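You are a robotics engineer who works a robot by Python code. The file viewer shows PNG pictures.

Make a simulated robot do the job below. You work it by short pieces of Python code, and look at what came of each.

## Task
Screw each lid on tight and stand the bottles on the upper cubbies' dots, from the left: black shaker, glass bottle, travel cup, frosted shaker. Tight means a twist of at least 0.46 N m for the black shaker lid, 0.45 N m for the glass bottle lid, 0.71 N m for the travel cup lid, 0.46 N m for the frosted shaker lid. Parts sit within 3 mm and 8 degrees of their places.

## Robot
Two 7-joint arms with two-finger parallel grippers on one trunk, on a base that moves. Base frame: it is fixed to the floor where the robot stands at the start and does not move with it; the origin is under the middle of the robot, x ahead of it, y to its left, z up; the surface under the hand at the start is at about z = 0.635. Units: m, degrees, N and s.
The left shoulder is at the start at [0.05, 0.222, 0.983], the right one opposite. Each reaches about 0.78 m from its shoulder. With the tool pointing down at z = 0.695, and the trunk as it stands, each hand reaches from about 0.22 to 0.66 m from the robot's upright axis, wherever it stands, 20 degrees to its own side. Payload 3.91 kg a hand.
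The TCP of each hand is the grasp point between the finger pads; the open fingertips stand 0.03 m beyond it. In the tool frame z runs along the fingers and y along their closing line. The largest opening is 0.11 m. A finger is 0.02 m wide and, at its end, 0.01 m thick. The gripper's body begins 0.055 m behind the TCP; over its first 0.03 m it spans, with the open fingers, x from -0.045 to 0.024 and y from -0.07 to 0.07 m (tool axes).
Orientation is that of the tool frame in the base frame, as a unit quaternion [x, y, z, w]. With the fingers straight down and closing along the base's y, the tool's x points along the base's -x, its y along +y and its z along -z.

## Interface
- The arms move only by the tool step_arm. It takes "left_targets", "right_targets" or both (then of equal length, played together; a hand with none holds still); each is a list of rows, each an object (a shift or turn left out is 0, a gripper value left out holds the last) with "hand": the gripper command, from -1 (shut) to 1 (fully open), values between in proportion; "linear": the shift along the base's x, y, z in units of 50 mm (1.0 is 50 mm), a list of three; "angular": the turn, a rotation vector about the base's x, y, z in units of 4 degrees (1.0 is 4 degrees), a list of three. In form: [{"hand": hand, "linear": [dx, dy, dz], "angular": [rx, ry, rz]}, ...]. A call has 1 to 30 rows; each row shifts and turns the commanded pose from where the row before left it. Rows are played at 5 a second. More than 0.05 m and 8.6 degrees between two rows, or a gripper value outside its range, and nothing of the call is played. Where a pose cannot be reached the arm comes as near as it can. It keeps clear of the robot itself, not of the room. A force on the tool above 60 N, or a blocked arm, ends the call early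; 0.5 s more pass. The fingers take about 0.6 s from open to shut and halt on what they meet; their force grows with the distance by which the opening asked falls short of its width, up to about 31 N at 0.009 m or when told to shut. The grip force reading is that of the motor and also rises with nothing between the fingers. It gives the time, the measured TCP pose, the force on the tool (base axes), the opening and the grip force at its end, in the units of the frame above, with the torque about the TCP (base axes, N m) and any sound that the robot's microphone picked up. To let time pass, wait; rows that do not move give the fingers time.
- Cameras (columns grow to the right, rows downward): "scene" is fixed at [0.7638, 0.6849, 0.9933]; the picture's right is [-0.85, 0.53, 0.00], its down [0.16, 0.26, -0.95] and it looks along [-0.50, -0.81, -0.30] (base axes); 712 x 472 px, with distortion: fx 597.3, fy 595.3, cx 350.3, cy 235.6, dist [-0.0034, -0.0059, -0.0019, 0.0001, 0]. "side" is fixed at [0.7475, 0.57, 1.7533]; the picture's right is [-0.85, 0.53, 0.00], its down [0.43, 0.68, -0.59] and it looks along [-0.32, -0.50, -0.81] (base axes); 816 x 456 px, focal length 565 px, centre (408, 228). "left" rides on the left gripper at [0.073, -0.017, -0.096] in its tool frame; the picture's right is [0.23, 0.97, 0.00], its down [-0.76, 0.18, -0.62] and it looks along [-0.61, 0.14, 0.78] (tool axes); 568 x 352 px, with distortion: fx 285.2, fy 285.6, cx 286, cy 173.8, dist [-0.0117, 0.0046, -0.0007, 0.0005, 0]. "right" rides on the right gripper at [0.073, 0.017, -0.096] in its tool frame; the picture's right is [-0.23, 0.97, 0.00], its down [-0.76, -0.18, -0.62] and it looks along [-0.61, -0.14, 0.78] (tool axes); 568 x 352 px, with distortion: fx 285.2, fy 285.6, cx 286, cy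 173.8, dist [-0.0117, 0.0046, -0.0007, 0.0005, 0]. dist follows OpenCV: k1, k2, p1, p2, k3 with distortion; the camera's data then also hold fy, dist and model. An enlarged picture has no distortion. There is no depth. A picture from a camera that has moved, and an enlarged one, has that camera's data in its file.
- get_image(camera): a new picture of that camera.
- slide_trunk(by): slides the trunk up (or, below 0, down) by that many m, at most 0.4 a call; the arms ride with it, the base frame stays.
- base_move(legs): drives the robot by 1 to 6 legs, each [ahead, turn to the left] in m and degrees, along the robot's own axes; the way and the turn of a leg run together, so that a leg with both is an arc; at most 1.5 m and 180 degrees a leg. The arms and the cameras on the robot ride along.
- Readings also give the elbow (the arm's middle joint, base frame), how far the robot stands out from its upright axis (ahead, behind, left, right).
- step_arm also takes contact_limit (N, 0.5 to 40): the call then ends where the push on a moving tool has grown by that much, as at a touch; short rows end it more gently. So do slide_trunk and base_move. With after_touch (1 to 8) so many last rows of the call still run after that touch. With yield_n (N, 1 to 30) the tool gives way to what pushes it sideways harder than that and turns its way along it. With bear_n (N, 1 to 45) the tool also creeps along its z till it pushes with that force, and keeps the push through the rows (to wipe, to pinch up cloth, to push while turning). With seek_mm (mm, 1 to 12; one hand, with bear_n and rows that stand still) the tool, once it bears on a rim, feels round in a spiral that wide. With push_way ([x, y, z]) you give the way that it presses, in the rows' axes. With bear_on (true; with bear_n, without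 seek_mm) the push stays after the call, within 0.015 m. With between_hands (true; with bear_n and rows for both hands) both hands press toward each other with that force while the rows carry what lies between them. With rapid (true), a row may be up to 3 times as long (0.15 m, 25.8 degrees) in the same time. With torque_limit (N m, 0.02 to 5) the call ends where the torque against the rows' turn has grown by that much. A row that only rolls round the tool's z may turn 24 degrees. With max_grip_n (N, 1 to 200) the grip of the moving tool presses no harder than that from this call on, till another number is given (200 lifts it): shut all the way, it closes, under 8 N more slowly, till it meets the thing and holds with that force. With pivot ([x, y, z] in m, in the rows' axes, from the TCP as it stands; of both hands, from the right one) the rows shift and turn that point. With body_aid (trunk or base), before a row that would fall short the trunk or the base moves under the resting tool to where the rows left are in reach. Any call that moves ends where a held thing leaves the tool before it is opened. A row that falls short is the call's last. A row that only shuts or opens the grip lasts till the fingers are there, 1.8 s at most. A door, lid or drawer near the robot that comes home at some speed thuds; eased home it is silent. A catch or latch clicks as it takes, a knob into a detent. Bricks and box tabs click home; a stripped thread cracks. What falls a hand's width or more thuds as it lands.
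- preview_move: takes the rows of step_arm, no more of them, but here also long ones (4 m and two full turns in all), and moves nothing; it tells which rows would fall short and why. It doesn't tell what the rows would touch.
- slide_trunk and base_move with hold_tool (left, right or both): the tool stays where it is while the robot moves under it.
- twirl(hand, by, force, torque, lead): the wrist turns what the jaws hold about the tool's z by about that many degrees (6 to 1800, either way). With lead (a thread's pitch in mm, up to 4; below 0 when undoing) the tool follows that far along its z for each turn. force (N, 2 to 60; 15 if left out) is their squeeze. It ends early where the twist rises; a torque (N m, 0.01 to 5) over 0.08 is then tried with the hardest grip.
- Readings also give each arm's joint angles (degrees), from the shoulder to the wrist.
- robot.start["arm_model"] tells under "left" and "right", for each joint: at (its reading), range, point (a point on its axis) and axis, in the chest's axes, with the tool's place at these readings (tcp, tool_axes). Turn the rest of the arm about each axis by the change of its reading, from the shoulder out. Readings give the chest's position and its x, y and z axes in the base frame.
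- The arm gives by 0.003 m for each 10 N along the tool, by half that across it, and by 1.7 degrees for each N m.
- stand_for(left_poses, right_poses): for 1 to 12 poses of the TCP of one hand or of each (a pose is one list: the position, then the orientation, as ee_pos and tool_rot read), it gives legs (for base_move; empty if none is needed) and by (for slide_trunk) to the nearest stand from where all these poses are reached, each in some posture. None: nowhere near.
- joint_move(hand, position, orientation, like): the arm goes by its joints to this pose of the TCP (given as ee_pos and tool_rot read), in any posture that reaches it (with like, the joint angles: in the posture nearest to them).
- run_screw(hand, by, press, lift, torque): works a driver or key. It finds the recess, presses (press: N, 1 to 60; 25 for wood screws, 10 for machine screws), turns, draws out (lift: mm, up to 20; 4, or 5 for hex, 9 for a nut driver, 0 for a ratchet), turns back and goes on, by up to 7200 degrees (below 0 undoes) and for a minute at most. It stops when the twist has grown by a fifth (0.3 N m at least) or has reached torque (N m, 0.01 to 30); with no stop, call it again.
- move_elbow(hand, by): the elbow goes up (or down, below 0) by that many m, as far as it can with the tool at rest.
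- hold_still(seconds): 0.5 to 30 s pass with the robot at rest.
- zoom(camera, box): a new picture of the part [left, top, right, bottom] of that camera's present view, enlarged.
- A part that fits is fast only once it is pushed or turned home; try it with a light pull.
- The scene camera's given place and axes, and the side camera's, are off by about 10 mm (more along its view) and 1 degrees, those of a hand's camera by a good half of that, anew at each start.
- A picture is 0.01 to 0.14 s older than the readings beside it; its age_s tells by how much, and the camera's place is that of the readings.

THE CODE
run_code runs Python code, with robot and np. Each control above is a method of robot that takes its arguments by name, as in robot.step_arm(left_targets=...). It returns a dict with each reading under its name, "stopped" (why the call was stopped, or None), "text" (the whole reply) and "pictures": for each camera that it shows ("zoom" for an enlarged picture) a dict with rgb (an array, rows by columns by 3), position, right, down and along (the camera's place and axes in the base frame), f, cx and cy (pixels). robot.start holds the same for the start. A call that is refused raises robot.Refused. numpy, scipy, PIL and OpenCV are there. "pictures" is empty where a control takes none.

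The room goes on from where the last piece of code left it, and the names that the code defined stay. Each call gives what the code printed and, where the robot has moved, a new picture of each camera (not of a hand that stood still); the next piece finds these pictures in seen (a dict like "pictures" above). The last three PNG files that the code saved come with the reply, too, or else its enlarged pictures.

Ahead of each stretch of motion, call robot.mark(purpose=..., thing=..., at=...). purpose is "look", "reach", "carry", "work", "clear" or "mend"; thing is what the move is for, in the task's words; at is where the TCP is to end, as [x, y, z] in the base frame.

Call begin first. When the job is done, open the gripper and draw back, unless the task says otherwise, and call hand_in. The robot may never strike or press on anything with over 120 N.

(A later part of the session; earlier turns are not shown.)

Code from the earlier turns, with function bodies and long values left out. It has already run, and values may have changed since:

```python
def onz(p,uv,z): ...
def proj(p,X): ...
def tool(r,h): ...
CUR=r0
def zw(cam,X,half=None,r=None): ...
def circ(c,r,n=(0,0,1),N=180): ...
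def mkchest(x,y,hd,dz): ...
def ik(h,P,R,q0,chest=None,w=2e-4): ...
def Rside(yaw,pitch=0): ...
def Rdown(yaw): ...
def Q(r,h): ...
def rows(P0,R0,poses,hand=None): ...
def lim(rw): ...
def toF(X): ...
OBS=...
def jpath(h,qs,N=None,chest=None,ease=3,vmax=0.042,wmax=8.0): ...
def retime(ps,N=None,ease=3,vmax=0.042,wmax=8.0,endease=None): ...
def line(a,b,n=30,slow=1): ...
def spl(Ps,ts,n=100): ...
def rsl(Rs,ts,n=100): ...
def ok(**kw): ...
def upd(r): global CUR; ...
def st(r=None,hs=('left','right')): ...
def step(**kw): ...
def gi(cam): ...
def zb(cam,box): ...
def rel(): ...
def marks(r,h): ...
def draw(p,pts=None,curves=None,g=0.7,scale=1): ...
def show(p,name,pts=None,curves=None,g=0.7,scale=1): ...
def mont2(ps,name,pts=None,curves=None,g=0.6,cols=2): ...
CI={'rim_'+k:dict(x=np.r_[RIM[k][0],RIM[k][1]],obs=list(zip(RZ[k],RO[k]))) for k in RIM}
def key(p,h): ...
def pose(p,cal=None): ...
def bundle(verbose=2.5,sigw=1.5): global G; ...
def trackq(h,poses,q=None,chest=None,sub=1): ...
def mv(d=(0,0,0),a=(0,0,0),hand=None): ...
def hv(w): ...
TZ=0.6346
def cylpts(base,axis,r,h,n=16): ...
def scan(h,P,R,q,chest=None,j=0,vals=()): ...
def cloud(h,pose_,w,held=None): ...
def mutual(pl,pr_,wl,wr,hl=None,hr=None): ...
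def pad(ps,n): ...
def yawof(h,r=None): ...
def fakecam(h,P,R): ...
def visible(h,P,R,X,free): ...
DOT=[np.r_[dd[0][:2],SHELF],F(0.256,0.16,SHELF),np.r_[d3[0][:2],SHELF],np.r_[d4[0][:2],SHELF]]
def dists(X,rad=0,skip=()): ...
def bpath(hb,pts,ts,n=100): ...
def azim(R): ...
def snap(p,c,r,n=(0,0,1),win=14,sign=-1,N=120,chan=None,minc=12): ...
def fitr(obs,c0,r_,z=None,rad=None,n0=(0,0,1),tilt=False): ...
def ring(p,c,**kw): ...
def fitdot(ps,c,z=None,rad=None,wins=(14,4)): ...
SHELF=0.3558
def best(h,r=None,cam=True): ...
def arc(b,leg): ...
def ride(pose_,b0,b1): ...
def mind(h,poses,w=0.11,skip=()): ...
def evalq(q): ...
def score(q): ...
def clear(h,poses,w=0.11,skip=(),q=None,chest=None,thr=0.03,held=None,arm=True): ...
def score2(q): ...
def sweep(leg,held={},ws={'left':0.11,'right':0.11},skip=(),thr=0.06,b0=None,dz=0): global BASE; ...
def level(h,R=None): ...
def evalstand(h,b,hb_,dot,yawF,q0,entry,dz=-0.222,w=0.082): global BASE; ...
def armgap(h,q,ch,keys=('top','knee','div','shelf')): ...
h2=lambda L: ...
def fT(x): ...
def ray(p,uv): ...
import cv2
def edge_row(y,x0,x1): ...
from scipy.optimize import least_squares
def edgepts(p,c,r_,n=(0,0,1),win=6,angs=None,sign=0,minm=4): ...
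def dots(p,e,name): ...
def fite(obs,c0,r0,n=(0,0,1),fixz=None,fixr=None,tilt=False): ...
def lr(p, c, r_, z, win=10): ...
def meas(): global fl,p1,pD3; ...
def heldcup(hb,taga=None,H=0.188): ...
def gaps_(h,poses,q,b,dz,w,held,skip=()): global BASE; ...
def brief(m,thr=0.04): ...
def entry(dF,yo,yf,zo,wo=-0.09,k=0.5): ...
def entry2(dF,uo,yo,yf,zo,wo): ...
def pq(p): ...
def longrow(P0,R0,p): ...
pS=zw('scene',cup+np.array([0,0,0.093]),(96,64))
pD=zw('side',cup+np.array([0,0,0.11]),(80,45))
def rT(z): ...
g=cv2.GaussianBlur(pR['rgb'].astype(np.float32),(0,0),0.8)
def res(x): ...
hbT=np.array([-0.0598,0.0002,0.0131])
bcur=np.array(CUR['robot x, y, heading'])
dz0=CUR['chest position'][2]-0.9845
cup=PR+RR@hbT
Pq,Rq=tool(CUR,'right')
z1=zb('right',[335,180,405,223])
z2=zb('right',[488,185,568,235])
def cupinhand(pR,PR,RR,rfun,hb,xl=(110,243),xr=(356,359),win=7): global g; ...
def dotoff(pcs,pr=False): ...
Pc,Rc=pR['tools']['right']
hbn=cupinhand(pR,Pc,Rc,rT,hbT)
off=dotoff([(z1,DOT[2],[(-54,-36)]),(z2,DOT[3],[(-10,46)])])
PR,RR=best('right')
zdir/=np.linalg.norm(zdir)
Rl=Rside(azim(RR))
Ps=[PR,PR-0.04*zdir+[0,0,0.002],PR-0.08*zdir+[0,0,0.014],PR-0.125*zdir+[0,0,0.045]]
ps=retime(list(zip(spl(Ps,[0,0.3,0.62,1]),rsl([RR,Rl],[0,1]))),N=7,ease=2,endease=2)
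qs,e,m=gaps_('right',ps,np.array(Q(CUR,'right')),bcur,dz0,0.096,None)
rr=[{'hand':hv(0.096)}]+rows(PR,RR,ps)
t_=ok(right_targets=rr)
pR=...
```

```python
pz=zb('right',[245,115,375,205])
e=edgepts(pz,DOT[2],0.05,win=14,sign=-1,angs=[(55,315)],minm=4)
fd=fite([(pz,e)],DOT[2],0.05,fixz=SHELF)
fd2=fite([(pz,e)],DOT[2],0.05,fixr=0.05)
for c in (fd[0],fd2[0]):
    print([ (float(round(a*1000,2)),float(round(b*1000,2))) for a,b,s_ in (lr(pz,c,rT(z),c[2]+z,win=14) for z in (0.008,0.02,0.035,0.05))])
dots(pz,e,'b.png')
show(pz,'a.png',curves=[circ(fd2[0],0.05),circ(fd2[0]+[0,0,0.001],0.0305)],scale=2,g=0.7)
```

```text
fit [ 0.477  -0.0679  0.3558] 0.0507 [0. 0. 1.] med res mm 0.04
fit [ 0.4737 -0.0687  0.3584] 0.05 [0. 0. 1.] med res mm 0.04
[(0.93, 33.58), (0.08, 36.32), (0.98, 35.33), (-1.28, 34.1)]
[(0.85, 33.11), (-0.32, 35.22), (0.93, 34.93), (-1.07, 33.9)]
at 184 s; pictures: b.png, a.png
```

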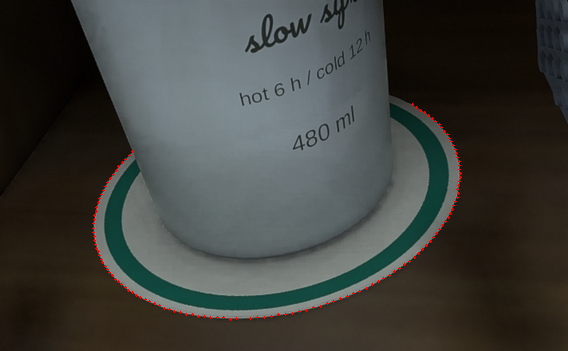

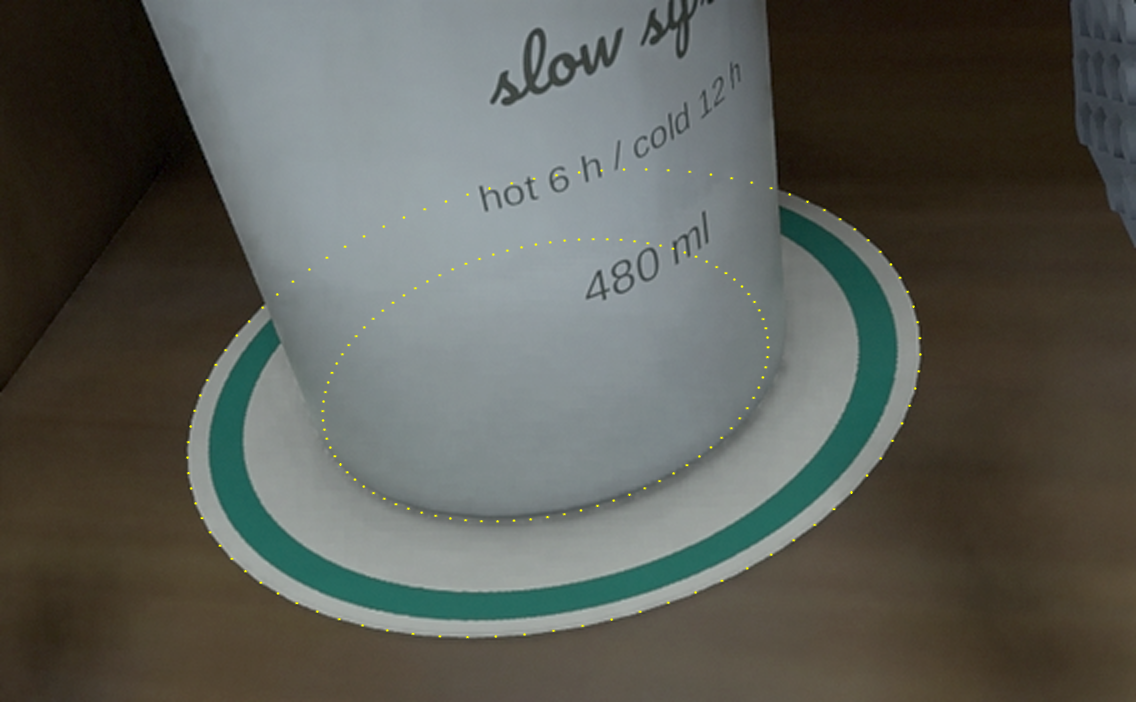

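```python
def silh(p,c,R0,k,rho,H=0.05):
    prof=[(R0-rho+rho*np.sin(a),rho-rho*np.cos(a)) for a in np.linspace(0,np.pi/2,8)]+[(R0+k*(z-rho),z) for z in np.linspace(rho+0.004,H,6)]
    a=np.linspace(0,2*np.pi,240,endpoint=False)
    X=np.vstack([np.c_[c[0]+r_*np.cos(a),c[1]+r_*np.sin(a),np.full(len(a),c[2]+z)] for r_,z in prof])
    d=X-np.array(p['position']); zz=d@np.array(p['along']); U=np.c_[p['cx']+p['f']*(d@np.array(p['right']))/zz,p['cy']+p['f']*(d@np.array(p['down']))/zz]
    return U
from scipy.spatial import ConvexHull
def sdist(U,e):
    eq=ConvexHull(U).equations; return (e@eq[:,:2].T+eq[:,2]).max(1)
def siledges(p,c,R0,k,rho,win=6,H=0.05,minm=4,hm=0.035):
    U=silh(p,c,R0,k,rho,H); hull=U[ConvexHull(U).vertices]; hull=np.vstack([hull,hull[:1]])
    L=np.r_[0,np.cumsum(np.linalg.norm(np.diff(hull,axis=0),axis=1))]; s=np.arange(0,L[-1],4.0)
    Pn=np.c_[np.interp(s,L,hull[:,0]),np.interp(s,L,hull[:,1])]; G=cv2.GaussianBlur(p['rgb'].astype(np.float32).mean(2),(0,0),1.0)
    c0=np.array(proj(p,c)); up=np.array(proj(p,c+[0,0,hm]))-c0; out=[]
    for i in range(1,len(Pn)-1):
        if (Pn[i]-c0)@up/(up@up)>1: continue
        t=Pn[i+1]-Pn[i-1]; nn=np.array([t[1],-t[0]]); nn/=np.linalg.norm(nn)
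        ss=np.arange(-win,win+0.01,0.25); pts=Pn[i]+ss[:,None]*nn
        v=cv2.remap(G,pts[:,0].astype(np.float32)[None],pts[:,1].astype(np.float32)[None],cv2.INTER_LINEAR)[0]
        d=v[4:]-v[:-4]; d=np.abs(d); kk=int(np.argmax(d))
        if d[kk]>minm and 0<kk<len(d)-1: out.append(pts[kk+2])
    return np.array(out)
cupH=np.array(pS['tools']['right'][0])+pS['tools']['right'][1]@hbT
eH=siledges(pS,cupH,0.0325,0.0611,0.004,win=5); eH2=siledges(pD,cupH,0.0325,0.0611,0.004,win=7)
s=least_squares(lambda x:np.r_[sdist(silh(pS,x[:3],x[3],x[4],x[5]),eH),sdist(silh(pD,x[:3],x[3],x[4],x[5]),eH2)],np.r_[cupH,0.0325,0.0611,0.004],x_scale=[1e-3]*4+[1e-2,1e-3],loss='soft_l1',f_scale=0.2)
print(s.x[:3]-cupH,s.x[3:],np.median(abs(s.fun))); prof=s.x[3:]
cD=fd2[0]; eC=siledges(pz,cD+[0.001,-0.001,0],*prof,win=5,minm=2.5)
s=least_squares(lambda x:sdist(silh(pz,np.r_[x,cD[2]],*prof),eC),cD[:2],x_scale=1e-3,loss='soft_l1',f_scale=0.3); print('cup - dot mm',(s.x-cD[:2])*1000,np.median(abs(s.fun)))
dots(pz,eC,'a.png'); dots(pS,eH,'b.png')
```

```text
[-0.0033 -0.0017 -0.0013] [0.0325 0.0619 0.0021] 0.16678785228230453
cup - dot mm [ 0.5581 -0.8031] 0.5728562177088179
at 184 s; pictures: a.png, b.png
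```

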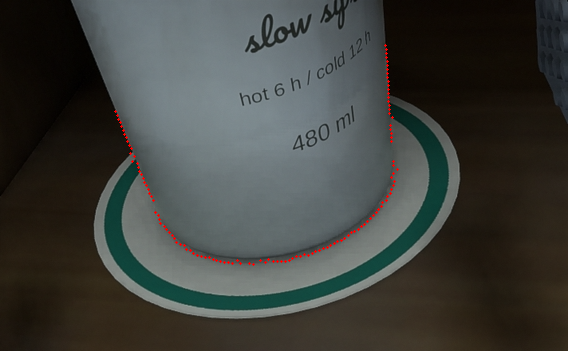

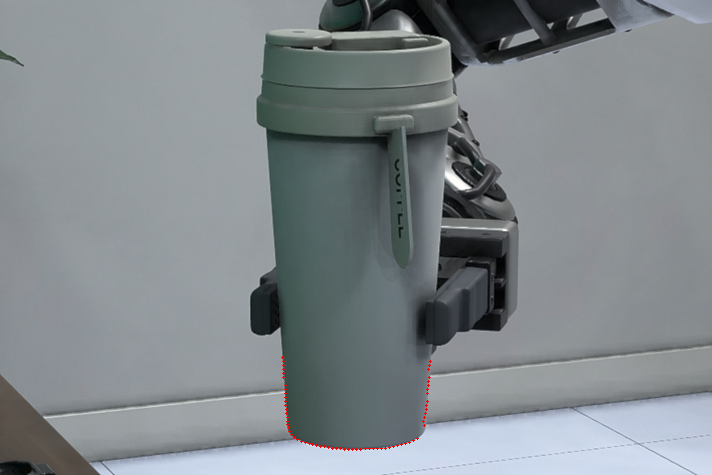

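```python
zs_=[zb('right',bx) for bx in ([200,0,350,93],[225,60,365,147])]
def widthfit(p,c,z,r_):
    o=np.array(p['position']); v=np.r_[(c-o)[:2],0]; D=np.linalg.norm(v); v/=D; s=np.array([v[1],-v[0],0])
    G=cv2.GaussianBlur(p['rgb'].astype(np.float32).mean(2),(0,0),0.8); ang=[]
    for sg in (-1,1):
        a0=sg*np.arcsin(r_/D); da=np.linspace(-0.012,0.012,193); Lr=np.sqrt(D*D-r_*r_)
        U=np.array([proj(p,np.r_[(o+Lr*(np.cos(a0+d)*v+np.sin(a0+d)*s))[:2],z]) for d in da]).astype(np.float32)
        if U.min()<2 or U[:,0].max()>565 or U[:,1].max()>349: return None
        val=cv2.remap(G,U[None,:,0],U[None,:,1],cv2.INTER_LINEAR)[0]
        d=-sg*(val[8:]-val[:-8]); k=int(np.argmax(d)); w_=np.clip(d[max(k-10,0):k+11]-0.5*d[k],0,None); kk=(np.arange(max(k-10,0),max(k-10,0)+len(w_))*w_).sum()/w_.sum()
        ang.append(a0+np.interp(kk+4,np.arange(len(da)),da))
    Dn=r_/np.sin((ang[1]-ang[0])/2); am=(ang[0]+ang[1])/2
    return float(round((Dn-D)*1000,1)),float(round(am*D*1000,1))
for p in zs_+[pz]:
    print([(z,widthfit(p,cD,cD[2]+z,rT(z))) for z in (0.035,0.05,0.065,0.08,0.10,0.12,0.135)])
print('lid',[widthfit(zs_[0],cD,cD[2]+z,0.0457) for z in (0.150,0.152,0.154)])
z6=zb('right',[270,150,350,200]); show(z6,'a.png',g=0.6,scale=2); show(zs_[0],'b.png',curves=[circ(cD+[0,0,0.1472],0.0457)],g=0.6,scale=2)
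```

```text
[(0.035, None), (0.05, None), (0.065, None), (0.08, None), (0.1, (1.2, 0.9)), (0.12, (1.0, 0.9)), (0.135, (0.8, 0.9))]
[(0.035, None), (0.05, (1.6, 0.9)), (0.065, (1.5, 0.9)), (0.08, (1.4, 0.9)), (0.1, None), (0.12, None), (0.135, None)]
[(0.035, (1.9, 0.9)), (0.05, None), (0.065, None), (0.08, None), (0.1, None), (0.12, None), (0.135, None)]
lid [None, None, None]
at 184 s; pictures: a.png, b.png
```

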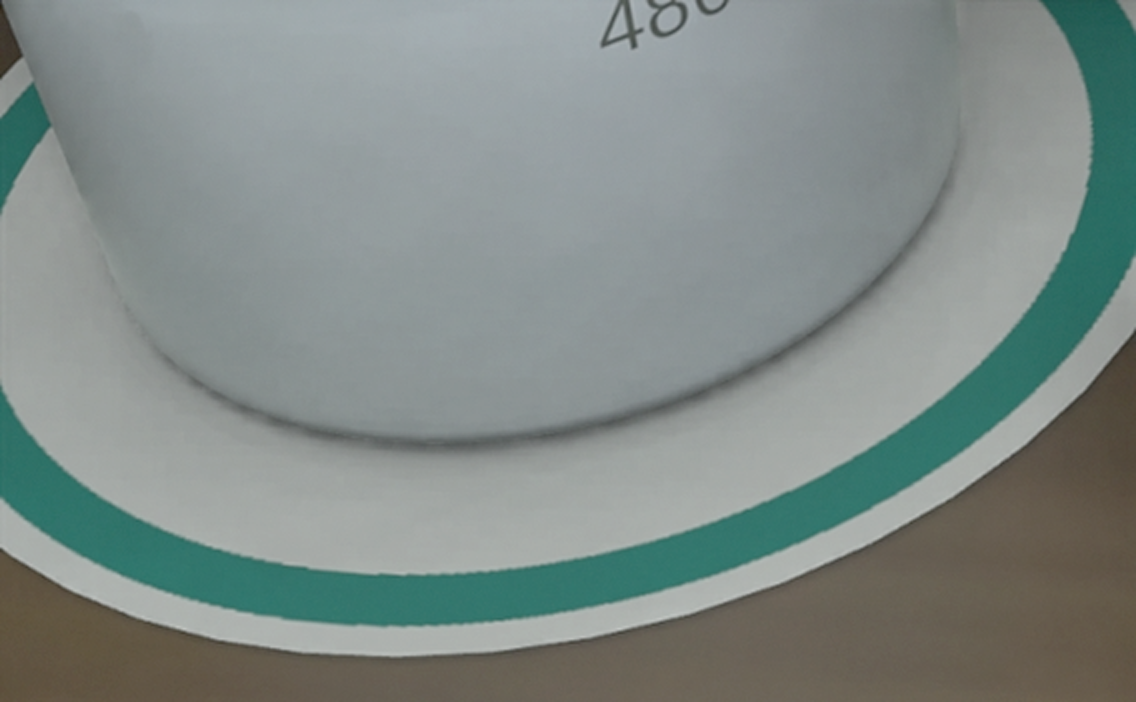

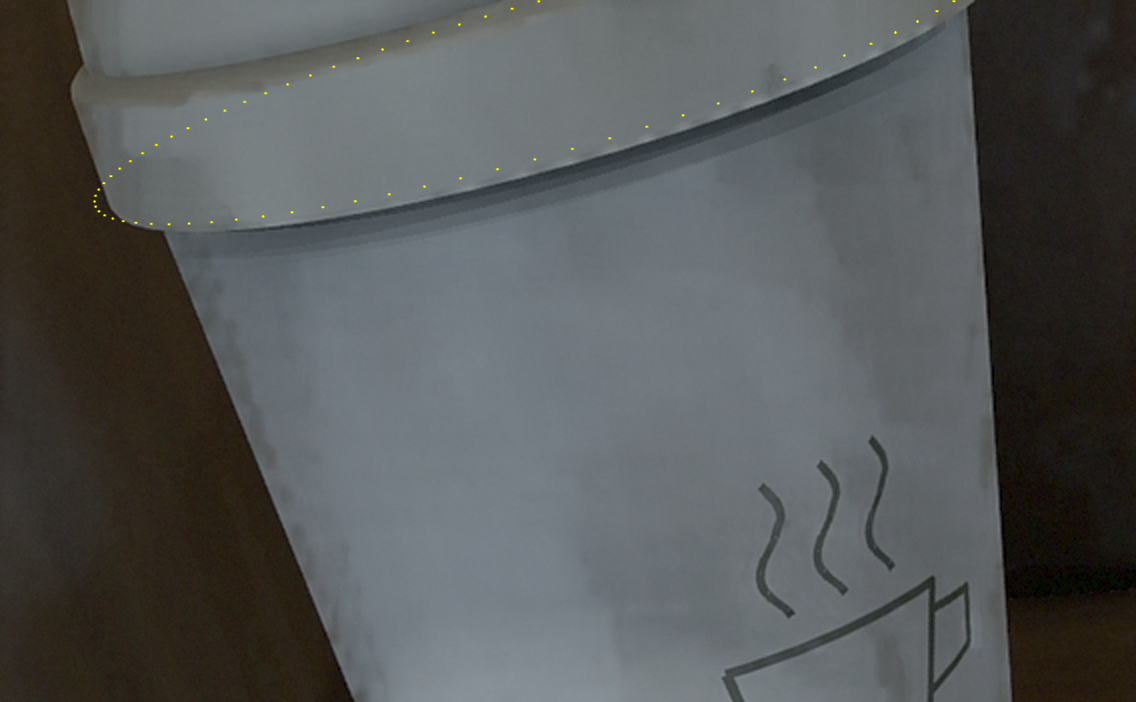

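```python
print(CI['rim_frost'],CI['T_Ab'])
cF=np.array([0.4646,-0.4803,TZ]); cA=np.array([0.3765,-0.2493,TZ])
pS=zw('scene',cF+[0,0,0.065],(66,44)); pD=zw('side',cF+[0,0,0.065],(64,36))
for z in (0.008,0.02,0.04,0.06,0.07,0.08,0.095,0.11,0.12):
    a,b,s_=lr(pS,cF,0.034+0.04*z,TZ+z,win=16); print(z,round(a*1000,2),round(b*1000,2))
cv=[circ(cF+[0,0,0.1267],0.0393),circ(cF,0.034)]
show(pS,'a.png',curves=cv,scale=2); show(pD,'b.png',curves=cv)
pA=zw('side',cA+[0,0,0.02],(40,23)); show(pA,'c.png',curves=[circ(cA,0.0445),circ(cA+[0,0,0.023],0.0445)],g=0.5)
bcur=np.array(CUR['robot x, y, heading']); qR=np.array(Q(CUR,'right')); qL=np.array(Q(CUR,'left'))
for leg in ([0.14,-15],[0.15,-25],[0.15,-35]):
    b=arc(bcur,leg); ch=mkchest(*b,-0.06); print(leg,np.round(toF(np.r_[b[:2],0])[:2],3),round(b[2]+10.67))
    for yaw in (-40,-50):
        Rr=Rside(yaw)
        for back in (0.013,0.10):
            q,e1,e2=ik('right',cF+[0,0,0.07]-back*Rr[:,2],Rr,np.array([20,20,-60,100,-56,-90,-95.]),ch); print('  R',yaw,back,np.round(q),round(e1,4))
    q,e1,e2=ik('left',cA+[0,0,0.033],Rdown(-11),np.array([90,15,-90,70,95,-85,70.]),ch); print('  L',np.round(q),round(e1,4))
```

```text
218, 242]],

       [[ 29,  27,  21],
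        [ 31,  29,  22],
        [ 31,  29,  22],
        ...,
        [198, 217, 240],
        [198, 217, 241],
        [198, 217, 241]],

       [[ 31,  28,  21],
        [ 31,  29,  22],
        [ 32,  30,  22],
        ...,
        [198, 217, 240],
        [198, 217, 241],
        [197, 217, 241]],

       ...,

       [[ 35,  84,  81],
        [ 34,  82,  79],
        [ 35,  84,  80],
        ...,
        [ 10,   9,   6],
        [  9,   9,   6],
        [ 10,  10,   7]],

       [[ 35,  83,  79],
        [ 35,  83,  80],
        [ 35,  83,  80],
        ...,
        [  9,   9,   5],
        [  8,   8,   5],
        [  9,   9,   7]],

       [[ 35,  83,  79],
        [ 35,  82,  79],
        [ 35,  83,  80],
        ...,
        [ 11,  11,   7],
        [ 11,  11,   9],
        [ 10,  11,   9]]], shape=(456, 816, 3), dtype=uint8), 'cam': 'side', 'tools': {'left': (array([0.3412, 0.0013, 0.9587]), array([[-1.   ,  0.   , -0.002],
       [ 0.   ,  1.   ,  0.   ],
       [ 0.002,  0.   , -1.   ]])), 'right': (array([ 0.283 , -0.3861,  0.947 ]), array([[-1.   ,  0.002,  0.   ],
       [ 0.002,  1.   ,  0.   ],
       [ 0.   ,  0.   , -1.   ]]))}, 'w': {'left': 0.1101, 'right': 0.1101}, 'pos0': array([0.7475, 0.57  , 1.7533]), 'R0': array([[-0.8454,  0.4314, -0.315 ],
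       [ 0.5342,  0.6827, -0.4985],
       [-0.    , -0.5897, -0.8076]])}, {'L': 302, 'R': 492, 'T': 170, 'B': 303})]} {'x': array([ 0.3765, -0.2493,  0.6349,  0.0445]), 'obs': [({'position': array([0.7732, 0.6985, 0.9949]), 'right': array([-0.8511,  0.5249, -0.0039]), 'down': array([ 0.1609,  0.2539, -0.9538]), 'along': array([-0.4996, -0.8124, -0.3006]), 'f': 3529.1, 'cx': 878.0, 'cy': 181.3, 'age_s': 0.088, 'rgb': array([[[ 13,  16,  19],
        [ 15,  17,  19],
        [ 16,  18,  19],
        ...,
        [148, 153, 158],
        [149, 154, 159],
        [148, 153, 159]],

       [[ 13,  16,  18],
        [ 13,  16,  18],
        [ 13,  16,  17],
        ...,
        [149, 155, 160],
        [148, 154, 159],
        [150, 155, 160]],

       [[ 15,  18,  20],
        [ 14,  16,  18],
        [ 14,  16,  19],
        ...,
        [149, 154, 160],
        [148, 154, 159],
        [149, 154, 158]],

       ...,

       [[ 48,  42,  31],
        [ 49,  43,  32],
        [ 49,  43,  33],
        ...,
        [  5,  19,  18],
        [  6,  18,  18],
        [  5,  17,  17]],

       [[ 46,  42,  30],
        [ 48,  42,  31],
        [ 50,  44,  33],
        ...,
        [  5,  19,  17],
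        [  5,  18,  17],
        [  4,  15,  15]],

       [[ 44,  40,  29],
        [ 48,  42,  30],
        [ 48,  42,  31],
        ...,
        [  6,  19,  18],
        [  5,  17,  16],
        [  4,  16,  14]]], shape=(475, 712, 3), dtype=uint8), 'cam': 'scene', 'tools': {'left': (array([0.3412, 0.0013, 0.9587]), array([[-1.   ,  0.   , -0.002],
       [ 0.   ,  1.   ,  0.   ],
       [ 0.002,  0.   , -1.   ]])), 'right': (array([ 0.283 , -0.3861,  0.947 ]), array([[-1.   ,  0.002,  0.   ],
       [ 0.002,  1.   ,  0.   ],
       [ 0.   ,  0.   , -1.   ]]))}, 'w': {'left': 0.1101, 'right': 0.1101}, 'pos0': array([0.7638, 0.6849, 0.9933]), 'R0': array([[-0.8492,  0.1593, -0.5035],
       [ 0.5281,  0.2561, -0.8096],
       [-0.    , -0.9534, -0.3016]])}, {'L': 210, 'R': 506, 'B': 360}), ({'position': array([0.7413, 0.5592, 1.7531]), 'right': array([-0.8467,  0.532 ,  0.004 ]), 'down': array([ 0.4304,  0.6894, -0.5827]), 'along': array([-0.3127, -0.4917, -0.8127]), 'f': 3389.0, 'cx': 708.0, 'cy': 396.0, 'age_s': 0.085, 'rgb': array([[[ 66,  72,  82],
        [ 66,  71,  83],
        [ 74,  80,  91],
        ...,
        [ 22,  27,  27],
        [ 31,  36,  35],
        [ 31,  34,  34]],

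       [[ 66,  72,  82],
        [ 67,  73,  83],
        [ 64,  71,  81],
        ...,
        [ 19,  23,  23],
        [ 18,  21,  21],
        [ 30,  34,  33]],

       [[ 67,  72,  82],
        [ 67,  73,  82],
        [ 65,  72,  81],
        ...,
        [ 10,  13,  14],
        [ 16,  19,  20],
        [ 31,  34,  34]],

       ...,

       [[ 46,  45,  33],
        [ 49,  47,  34],
        [ 50,  48,  35],
        ...,
        [181, 196, 217],
        [182, 197, 218],
        [181, 197, 217]],

       [[ 46,  46,  32],
        [ 47,  47,  33],
        [ 50,  48,  35],
        ...,
        [183, 198, 219],
        [183, 198, 219],
        [181, 196, 217]],

       [[ 47,  47,  32],
        [ 47,  46,  33],
        [ 48,  47,  35],
        ...,
        [185, 201, 220],
        [183, 199, 219],
        [182, 198, 218]]], shape=(456, 816, 3), dtype=uint8), 'cam': 'side', 'tools': {'left': (array([0.3412, 0.0013, 0.9587]), array([[-1.   ,  0.   , -0.002],
       [ 0.   ,  1.   ,  0.   ],
       [ 0.002,  0.   , -1.   ]])), 'right': (array([ 0.283 , -0.3861,  0.947 ]), array([[-1.   ,  0.002,  0.   ],
       [ 0.002,  1.   ,  0.   ],
       [ 0.   ,  0.   , -1.   ]]))}, 'w': {'left': 0.1101, 'right': 0.1101}, 'pos0': array([0.7475, 0.57  , 1.7533]), 'R0': array([[-0.8454,  0.4314, -0.315 ],
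       [ 0.5342,  0.6827, -0.4985],
       [-0.    , -0.5897, -0.8076]])}, {'R': 514, 'B': 331}), ({'position': array([ 0.2046, -0.3661,  1.0538]), 'right': array([ 0.2275,  0.9737, -0.0074]), 'down': array([ 0.7616, -0.1732,  0.6245]), 'along': array([ 0.6068, -0.1477, -0.781 ]), 'f': 804.5, 'cx': -231.6, 'cy': 510.8, 'age_s': 0.04, 'rgb': array([[[ 50,  45,  36],
        [ 50,  45,  37],
        [ 49,  44,  37],
        ...,
        [ 62,  57,  51],
        [ 61,  57,  50],
        [ 61,  57,  51]],

       [[ 50,  45,  37],
        [ 49,  45,  36],
        [ 49,  44,  37],
        ...,
        [ 63,  58,  52],
        [ 63,  58,  52],
        [ 62,  57,  51]],

       [[ 49,  45,  37],
        [ 49,  44,  36],
        [ 49,  45,  37],
        ...,
        [ 62,  57,  51],
        [ 63,  58,  52],
        [ 62,  57,  52]],

       ...,

       [[ 44,  40,  30],
        [ 44,  41,  31],
        [ 44,  40,  30],
        ...,
        [113, 125, 117],
        [118, 130, 122],
        [137, 149, 140]],

       [[ 45,  41,  31],
        [ 45,  42,  31],
        [ 45,  42,  31],
        ...,
        [112, 125, 117],
        [126, 140, 131],
        [149, 162, 154]],

       [[ 46,  42,  31],
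        [ 46,  43,  31],
        [ 46,  43,  32],
        ...,
        [124, 137, 129],
        [145, 159, 150],
        [171, 184, 176]]], shape=(351, 568, 3), dtype=uint8), 'cam': 'right', 'tools': {'left': (array([0.3412, 0.0013, 0.9587]), array([[-1.   ,  0.   , -0.002],
       [ 0.   ,  1.   ,  0.   ],
       [ 0.002,  0.   , -1.   ]])), 'right': (array([ 0.283 , -0.3861,  0.947 ]), array([[-1.   ,  0.002,  0.   ],
       [ 0.002,  1.   ,  0.   ],
       [ 0.   ,  0.   , -1.   ]]))}, 'w': {'left': 0.1101, 'right': 0.1101}, 'pos0': array([ 0.21  , -0.3691,  1.0435]), 'R0': array([[ 0.2301,  0.7609,  0.6068],
       [ 0.9732, -0.1806, -0.1425],
       [ 0.0011,  0.6233, -0.782 ]])}, {'T': 125})]}
0.008 -0.35 36.77
0.02 -0.4 37.35
0.04 -0.35 38.3
0.06 -0.33 39.07
0.07 -0.4 39.3
0.08 -0.38 39.72
0.095 -0.42 40.47
0.11 -0.47 39.68
0.12 -0.65 39.9
[0.14, -15] [ 0.5   -0.367] 1
  R -40 0.013 [ 29.  42. -47.  95. -42. -67. -88.] 0.0
  R -40 0.1 [ 20.  43. -49. 112. -47. -80. -91.] 0.0
  R -50 0.013 [ 31.  34. -46.  90. -45. -77. -91.] 0.0
  R -50 0.1 [ 24.  33. -49. 105. -51. -89. -95.] 0.0
  L [ 84. -17. -97.  48.  89. -83.  65.] 0.0
[0.15, -25] [ 0.512 -0.356] -9
  R -40 0.013 [ 36.  29. -53.  88. -45. -64. -91.] 0.0
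  R -40 0.1 [ 27.  31. -55. 106. -49. -75. -95.] 0.0
  R -50 0.013 [ 37.  22. -52.  82. -48. -73. -93.] 0.0
  R -50 0.1 [ 30.  21. -55.  98. -53. -85. -97.] 0.0
  L [ 85.   2. -97.  71.  88. -82.  78.] 0.0
[0.15, -35] [ 0.525 -0.357] -19
  R -40 0.013 [ 42.  14. -58.  77. -48. -59. -91.] 0.0
  R -40 0.1 [ 33.  19. -61.  96. -50. -70. -97.] 0.0
  R -50 0.013 [ 43.   7. -57.  70. -51. -68. -91.] 0.0
  R -50 0.1 [ 35.   9. -61.  87. -55. -80. -97.] 0.0
  L [ 86.  20. -97.  87.  86. -82.  86.] 0.0
at 184 s; pictures: a.png, b.png, c.png
```

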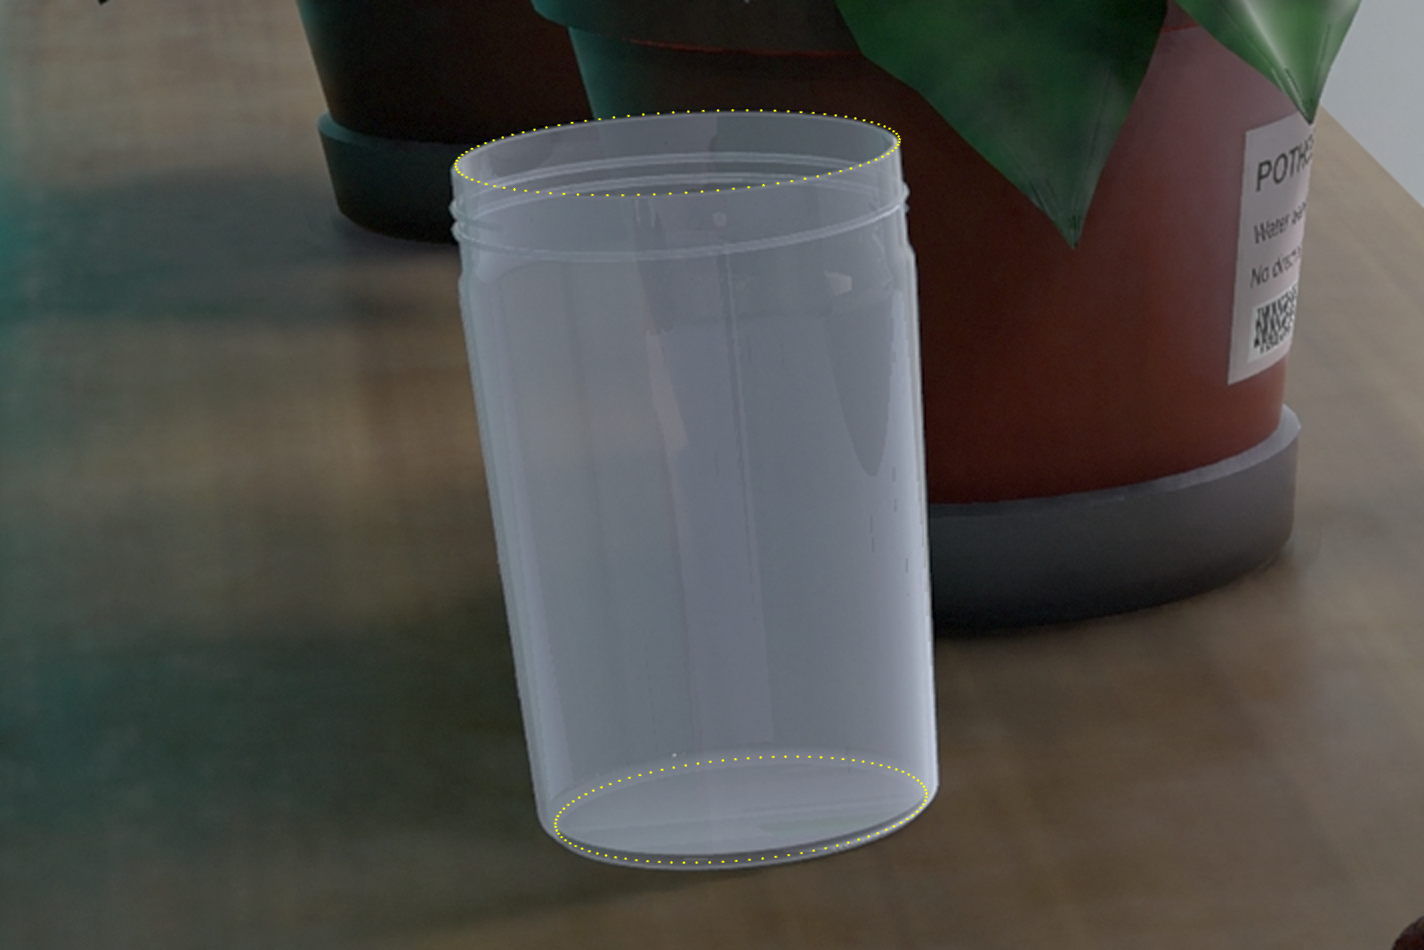

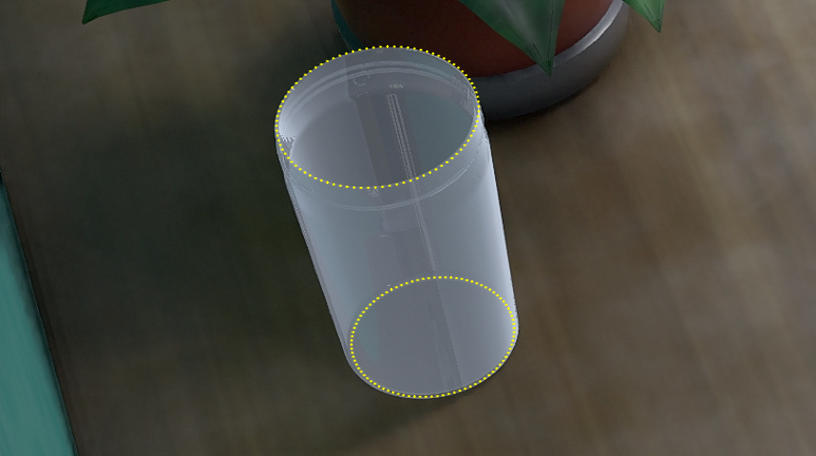

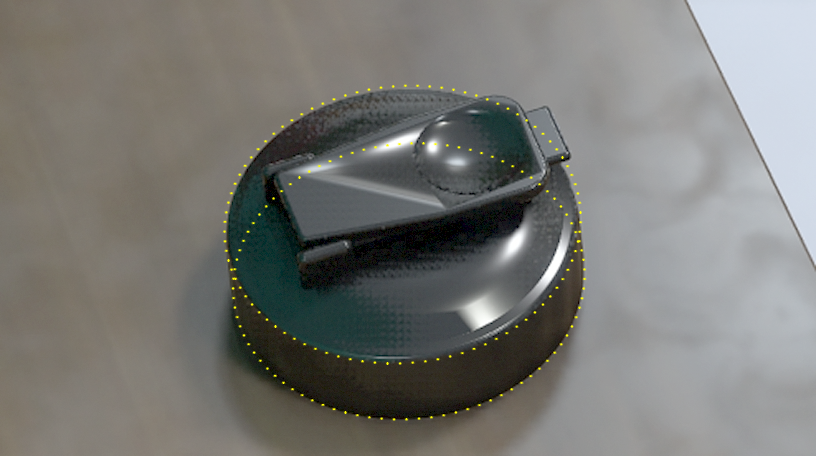

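```python
def rF(z): return 0.0365+0.0415*z
PR,RR=best('right'); f0=toF(PR); y_=azim(RR); print(f0,y_)
z3=np.zeros(3)
ptsX=[(f0[0],f0[1],f0[2],y_),(f0[0]+0.018,f0[1]-0.012,0.50,y_+1),(0.53,-0.02,0.545,y_),(0.565,-0.065,0.575,5),(0.60,-0.097,0.59,0)]
psX=bpath(z3,ptsX,[0,0.22,0.5,0.78,1]); px=retime(psX,N=9,ease=2)
qs,e,m=gaps_('right',px,qR,bcur,dz0,0.096,None); print(np.round(qs[[0,4,8]]),e,brief(m,0.05))
for i in (0,1,2,3,4): print(i,brief(gaps_('right',px[i:i+1],qs[i],bcur,dz0,0.096,None)[2],0.035))
rr=rows(PR,RR,px); print(lim(rr),ok(right_targets=rr))
```

```text
[0.4826 0.0317 0.4607] 9.42376341817334
[[  15.   26.  -50.   97.  -65.  -44.  -86.]
 [   9.   39.  -48.  125.  -52.  -55. -101.]
 [  -5.   44.  -45.  143.  -59.  -69. -105.]] 0.0003288382928932236 [('fore', 'knee', -0.001), ('hand', 'top', 0.039)]
0 [('fore', 'knee', -0.001)]
1 [('fore', 'knee', 0.012)]
2 [('fore', 'knee', 0.02)]
3 [('fore', 'knee', 0.025)]
4 [('fore', 'knee', 0.031)]
(9, np.float64(0.0298), np.float64(2.7)) right hand would fall short: row 6, 7, 8, 9 (row 6: the arm would meet the robot's body; short by 0.01 m and 1.0 degrees; no clear posture reaches the last pose from here; it does with the base -0.1 m ahead and 0.0 to the left; it does with the tool turned by [0.0, 0.0, 30.0] degrees about the base axes; with body_aid the robot looks for a place from which the rows are in reach)
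at 184 s; pictures: scene, side
```

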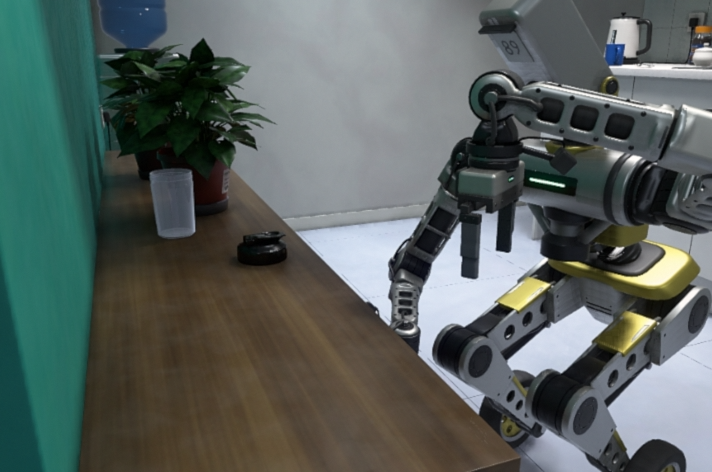

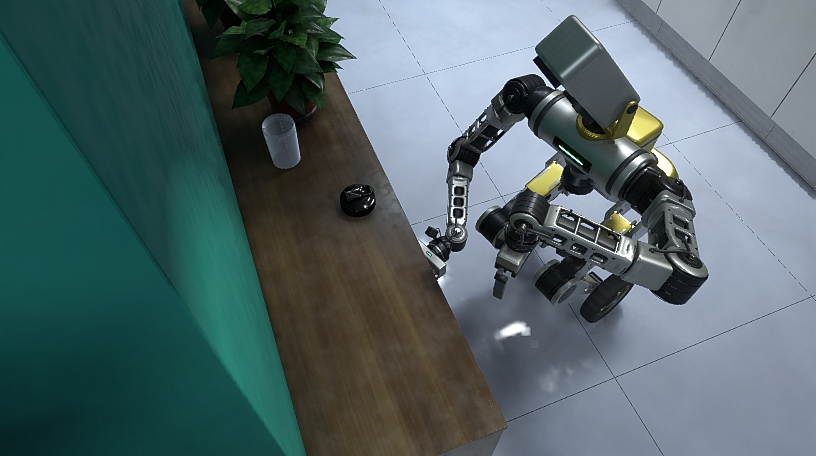

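```python
for ue,we,ze,ye in ((0.56,-0.066,0.575,12),(0.60,-0.066,0.575,10),(0.60,-0.07,0.57,18),(0.52,-0.066,0.575,10),(0.63,-0.062,0.57,5)):
    ptsX=[(f0[0],f0[1],f0[2],y_),(f0[0]+0.015,f0[1]-0.006,0.50,y_+1),((f0[0]+ue)/2+0.003,-0.005,0.545,(y_+ye)/2),(ue,we,ze,ye)]
    px=retime(bpath(z3,ptsX,[0,0.25,0.58,1]),N=8,ease=2)
    qs,e,m=gaps_('right',px,qR,bcur,dz0,0.096,None)
    m2=gaps_('right',[(px[-1][0]+[0,0,0.62-ze],px[-1][1])],qs[-1],bcur,dz0+0.62-ze,0.096,None)[2]
    print((ue,we,ze,ye),np.round(qs[-1]),brief(m,0.04),brief(m2,0.04),ok(right_targets=rows(PR,RR,px))[:150])
```

```text
(0.56, -0.066, 0.575, 12) [   4.   47.  -47.  136.  -51.  -56. -100.] [('fore', 'knee', -0.001), ('hand', 'top', 0.034)] [('hand', 'top', 0.016)] right hand would fall short: row 7, 8 (row 7: the arm would meet the robot's body; short by 0.012 m and 0.0 degrees; no clear posture reaches the last
(0.6, -0.066, 0.575, 10) [ -2.  55. -43. 138. -53. -56. -93.] [('fore', 'knee', -0.0), ('hand', 'div', 0.028), ('hand', 'top', 0.035)] [('hand', 'top', 0.017), ('hand', 'div', 0.029)] right hand would fall short: row 7, 8 (row 7: the arm would meet the robot's body; short by 0.024 m and 0.0 degrees; no clear posture reaches the last
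(0.6, -0.07, 0.57, 18) [ -3.  62. -42. 137. -56. -47. -83.] [('fore', 'knee', -0.001), ('hand', 'div', 0.033), ('hand', 'top', 0.038)] [('hand', 'top', 0.015), ('hand', 'div', 0.034)] every row is in reach
(0.52, -0.066, 0.575, 10) [   8.   36.  -52.  132.  -52.  -60. -107.] [('fore', 'knee', -0.001), ('hand', 'top', 0.035)] [('hand', 'top', 0.017)] right hand would fall short: row 8 (row 8: the arm would meet the robot's body; short by 0.009 m and 0.0 degrees; no clear posture reaches the last po
(0.63, -0.062, 0.57, 5) [ -6.  58. -40. 138. -55. -59. -89.] [('fore', 'knee', 0.0), ('hand', 'div', 0.008), ('hand', 'top', 0.039)] [('hand', 'top', 0.017), ('hand', 'div', 0.018)] right hand would fall short: row 7, 8 (row 7: the arm would meet the robot's body; short by 0.025 m and 1.0 degrees; another posture of the arm reache
at 184 s; pictures: scene, side
```

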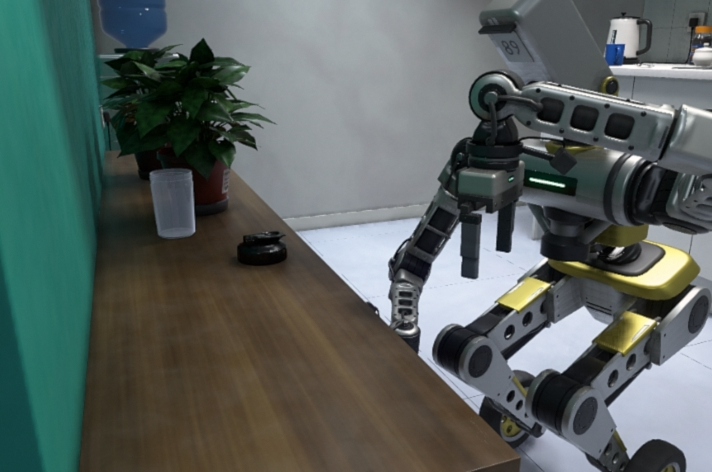

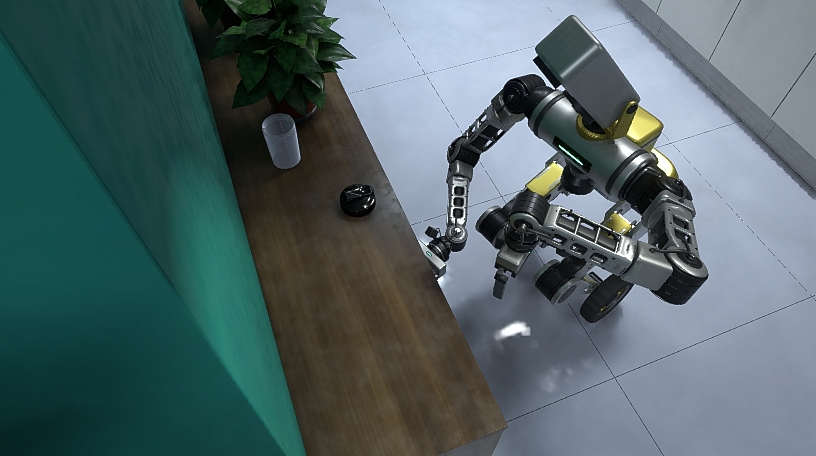

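```python
ue,we,ze,ye=0.595,-0.078,0.565,22
ptsX=[(f0[0],f0[1],f0[2],y_),(f0[0]+0.017,f0[1]-0.006,0.497,y_+3),((f0[0]+ue)/2+0.005,-0.01,0.538,(y_+ye)/2+1),(ue,we,ze,ye)]
px=retime(bpath(z3,ptsX,[0,0.25,0.58,1]),N=8,ease=2)
qs,e,m=gaps_('right',px[1:],qR,bcur,dz0,0.096,None)
m2=gaps_('right',[(px[-1][0]+[0,0,0.62-ze],px[-1][1])],qs[-1],bcur,dz0+0.62-ze,0.096,None)[2]
rr=rows(PR,RR,px); t_=ok(right_targets=rr); print(brief(m),brief(m2),t_)
if t_.startswith('every') and min(m.values())>0.005:
    robot.mark(purpose='clear',thing='travel cup',at=px[-1][0].tolist())
    r=step(right_targets=rr)
    PR,RR=best('right'); qR=np.array(Q(CUR,'right'))
    mm=9
    for dd_ in (0.03,0.05,0.07,0.1,0.13):
        m2=gaps_('right',[(PR+[0,0,dd_],RR)],qR,bcur,dz0+dd_,0.096,None)[2]; print(dd_,brief(m2)); mm=min(mm,min(m2.values()))
    if mm>0.015 and not r['stopped']:
        robot.mark(purpose='reach',thing='frosted shaker',at=(PR+[0,0,0.162]).tolist())
        r=robot.slide_trunk(by=0.162); upd(r); st()
        legF=[0.15,-30]; sweep(legF,ws={'left':0.11,'right':0.096})
```

```text
[('fore', 'knee', 0.02), ('hand', 'div', 0.039)] [('hand', 'top', 0.021)] every row is in reach
t 186.3 stopped None base [-0.1946, -0.0302, 5.3] chest [-0.1944, -0.0266, 0.7614]
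left [0.2229 0.154  0.7472] z [-0.005  0.003 -1.   ] x [-0.416  0.909  0.005] w 0.11 g 0.0 F [0.6, -1.0, 0.5] T [-0.04, 0.0, -0.04] q [116.2, 35.0, -92.1, 93.6, 112.6, -101.7, -10.0] el [0.0503, 0.373, 0.8746]
right [ 0.2088 -0.1822  0.5653] z [0.93  0.368 0.004] x [-0.004 -0.002  1.   ] w 0.0958 g 0.2 F [0.8, -0.6, 0.1] T [0.01, 0.01, 0.0] q [-5.9, 62.9, -40.0, 137.0, -59.1, -42.7, -80.4] el [-0.1013, -0.5002, 0.6113]
  * right joints allow a turn about the tool's z of [330.0, -100.0]
0.03 [('hand', 'top', 0.027)]
0.05 [('hand', 'top', 0.023)]
0.07 [('hand', 'top', 0.024)]
0.1 [('hand', 'top', 0.036)]
0.13 []
t 188.7 stopped None base [-0.1946, -0.0302, 5.3] chest [-0.1958, -0.027, 0.9206]
left [0.2233 0.1523 0.9091] z [-0.005  0.003 -1.   ] x [-0.416  0.909  0.005] w 0.11 g 0.0 F [-0.3, 0.0, 0.6] T [0.01, 0.01, -0.03] q [116.3, 35.0, -92.0, 93.5, 112.6, -101.9, -10.0] el [0.05, 0.3731, 1.0337]
right [ 0.2091 -0.183   0.7271] z [0.929 0.369 0.005] x [-0.004 -0.004  1.   ] w 0.0958 g 0.1 F [-0.3, 0.2, -0.3] T [0.0, 0.02, 0.02] q [-4.6, 63.8, -41.5, 137.1, -59.1, -43.7, -79.6] el [-0.099, -0.5028, 0.7759]
left []
right []
knee gap 0.083 end [ -0.0484  -0.0552 -24.7   ]
at 189 s; pictures: scene, right, left, side
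```

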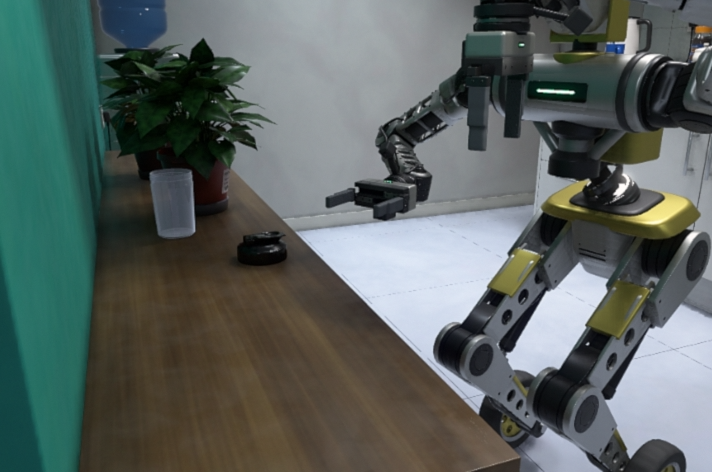

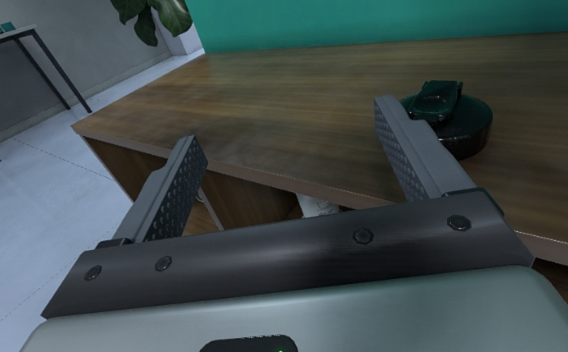

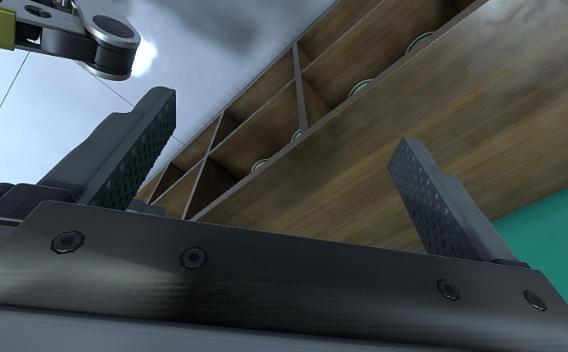

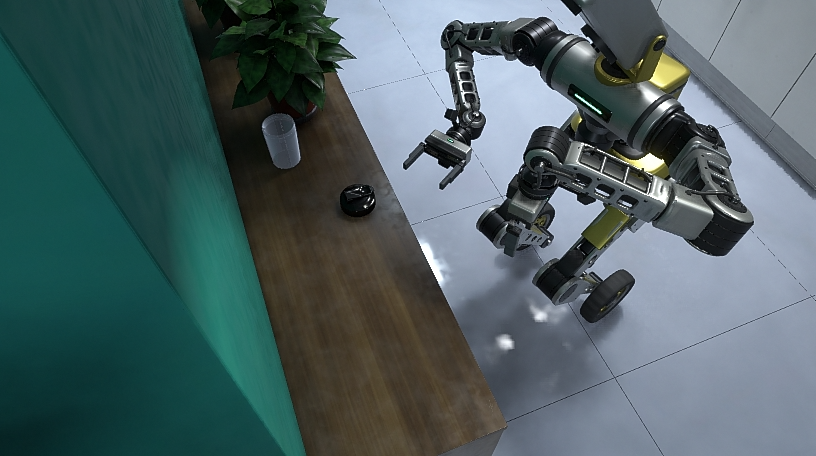

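```python
legF=[0.142,-30]; bcur=np.array(CUR['robot x, y, heading'])
Pend=ride(best('right'),bcur,arc(bcur,legF))[0]
robot.mark(purpose='reach',thing='frosted shaker',at=Pend.tolist())
r=robot.base_move(legs=[legF]); upd(r); st()
bcur=np.array(CUR['robot x, y, heading']); PR,RR=best('right'); PL,RL=best('left'); dz0=CUR['chest position'][2]-0.9845
print('base',toF(np.r_[bcur[:2],0]),bcur[2]+10.67,'R',toF(PR),azim(RR),'L',toF(PL),yawof('left'))
pA=zw('side',cA+[0,0,0.02],(40,23)); pA2=zw('scene',cA+[0,0,0.02],(45,30))
cv=[circ(cA,0.0445),circ(cA+[0,0,0.023],0.0445)]
show(pA,'a.png',curves=cv,g=0.5); show(pA2,'b.png',curves=cv,g=0.5)
pR=gi('right'); pL=gi('left')
```

```text
t 190.8 stopped None base [-0.0558, -0.0533, -25.6] chest [-0.055, -0.0519, 0.9214]
left [ 0.3983 -0.1113  0.9095] z [ 0.     0.003 -1.   ] x [0.105 0.995 0.003] w 0.11 g 0.1 F [-0.9, -0.2, 0.6] T [-0.04, -0.01, -0.01] q [116.3, 35.0, -91.9, 93.3, 112.6, -102.0, -10.0] el [0.3624, 0.166, 1.0329]
right [ 0.2142 -0.3931  0.728 ] z [ 0.987 -0.161  0.003] x [-0.003  0.     1.   ] w 0.0958 g 0.1 F [-0.7, 0.1, -0.7] T [0.0, 0.0, -0.02] q [-4.4, 63.8, -41.5, 137.3, -58.8, -43.7, -79.9] el [-0.2158, -0.5112, 0.7772]
base [ 0.5178 -0.3643  0.    ] -14.930000000000001 R [ 0.8014 -0.036   0.7279] -9.211731651645435 L [0.491  0.0925 0.9096] -96.00002943624699
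at 191 s; pictures: scene, right, left, side, a.png, b.png
```

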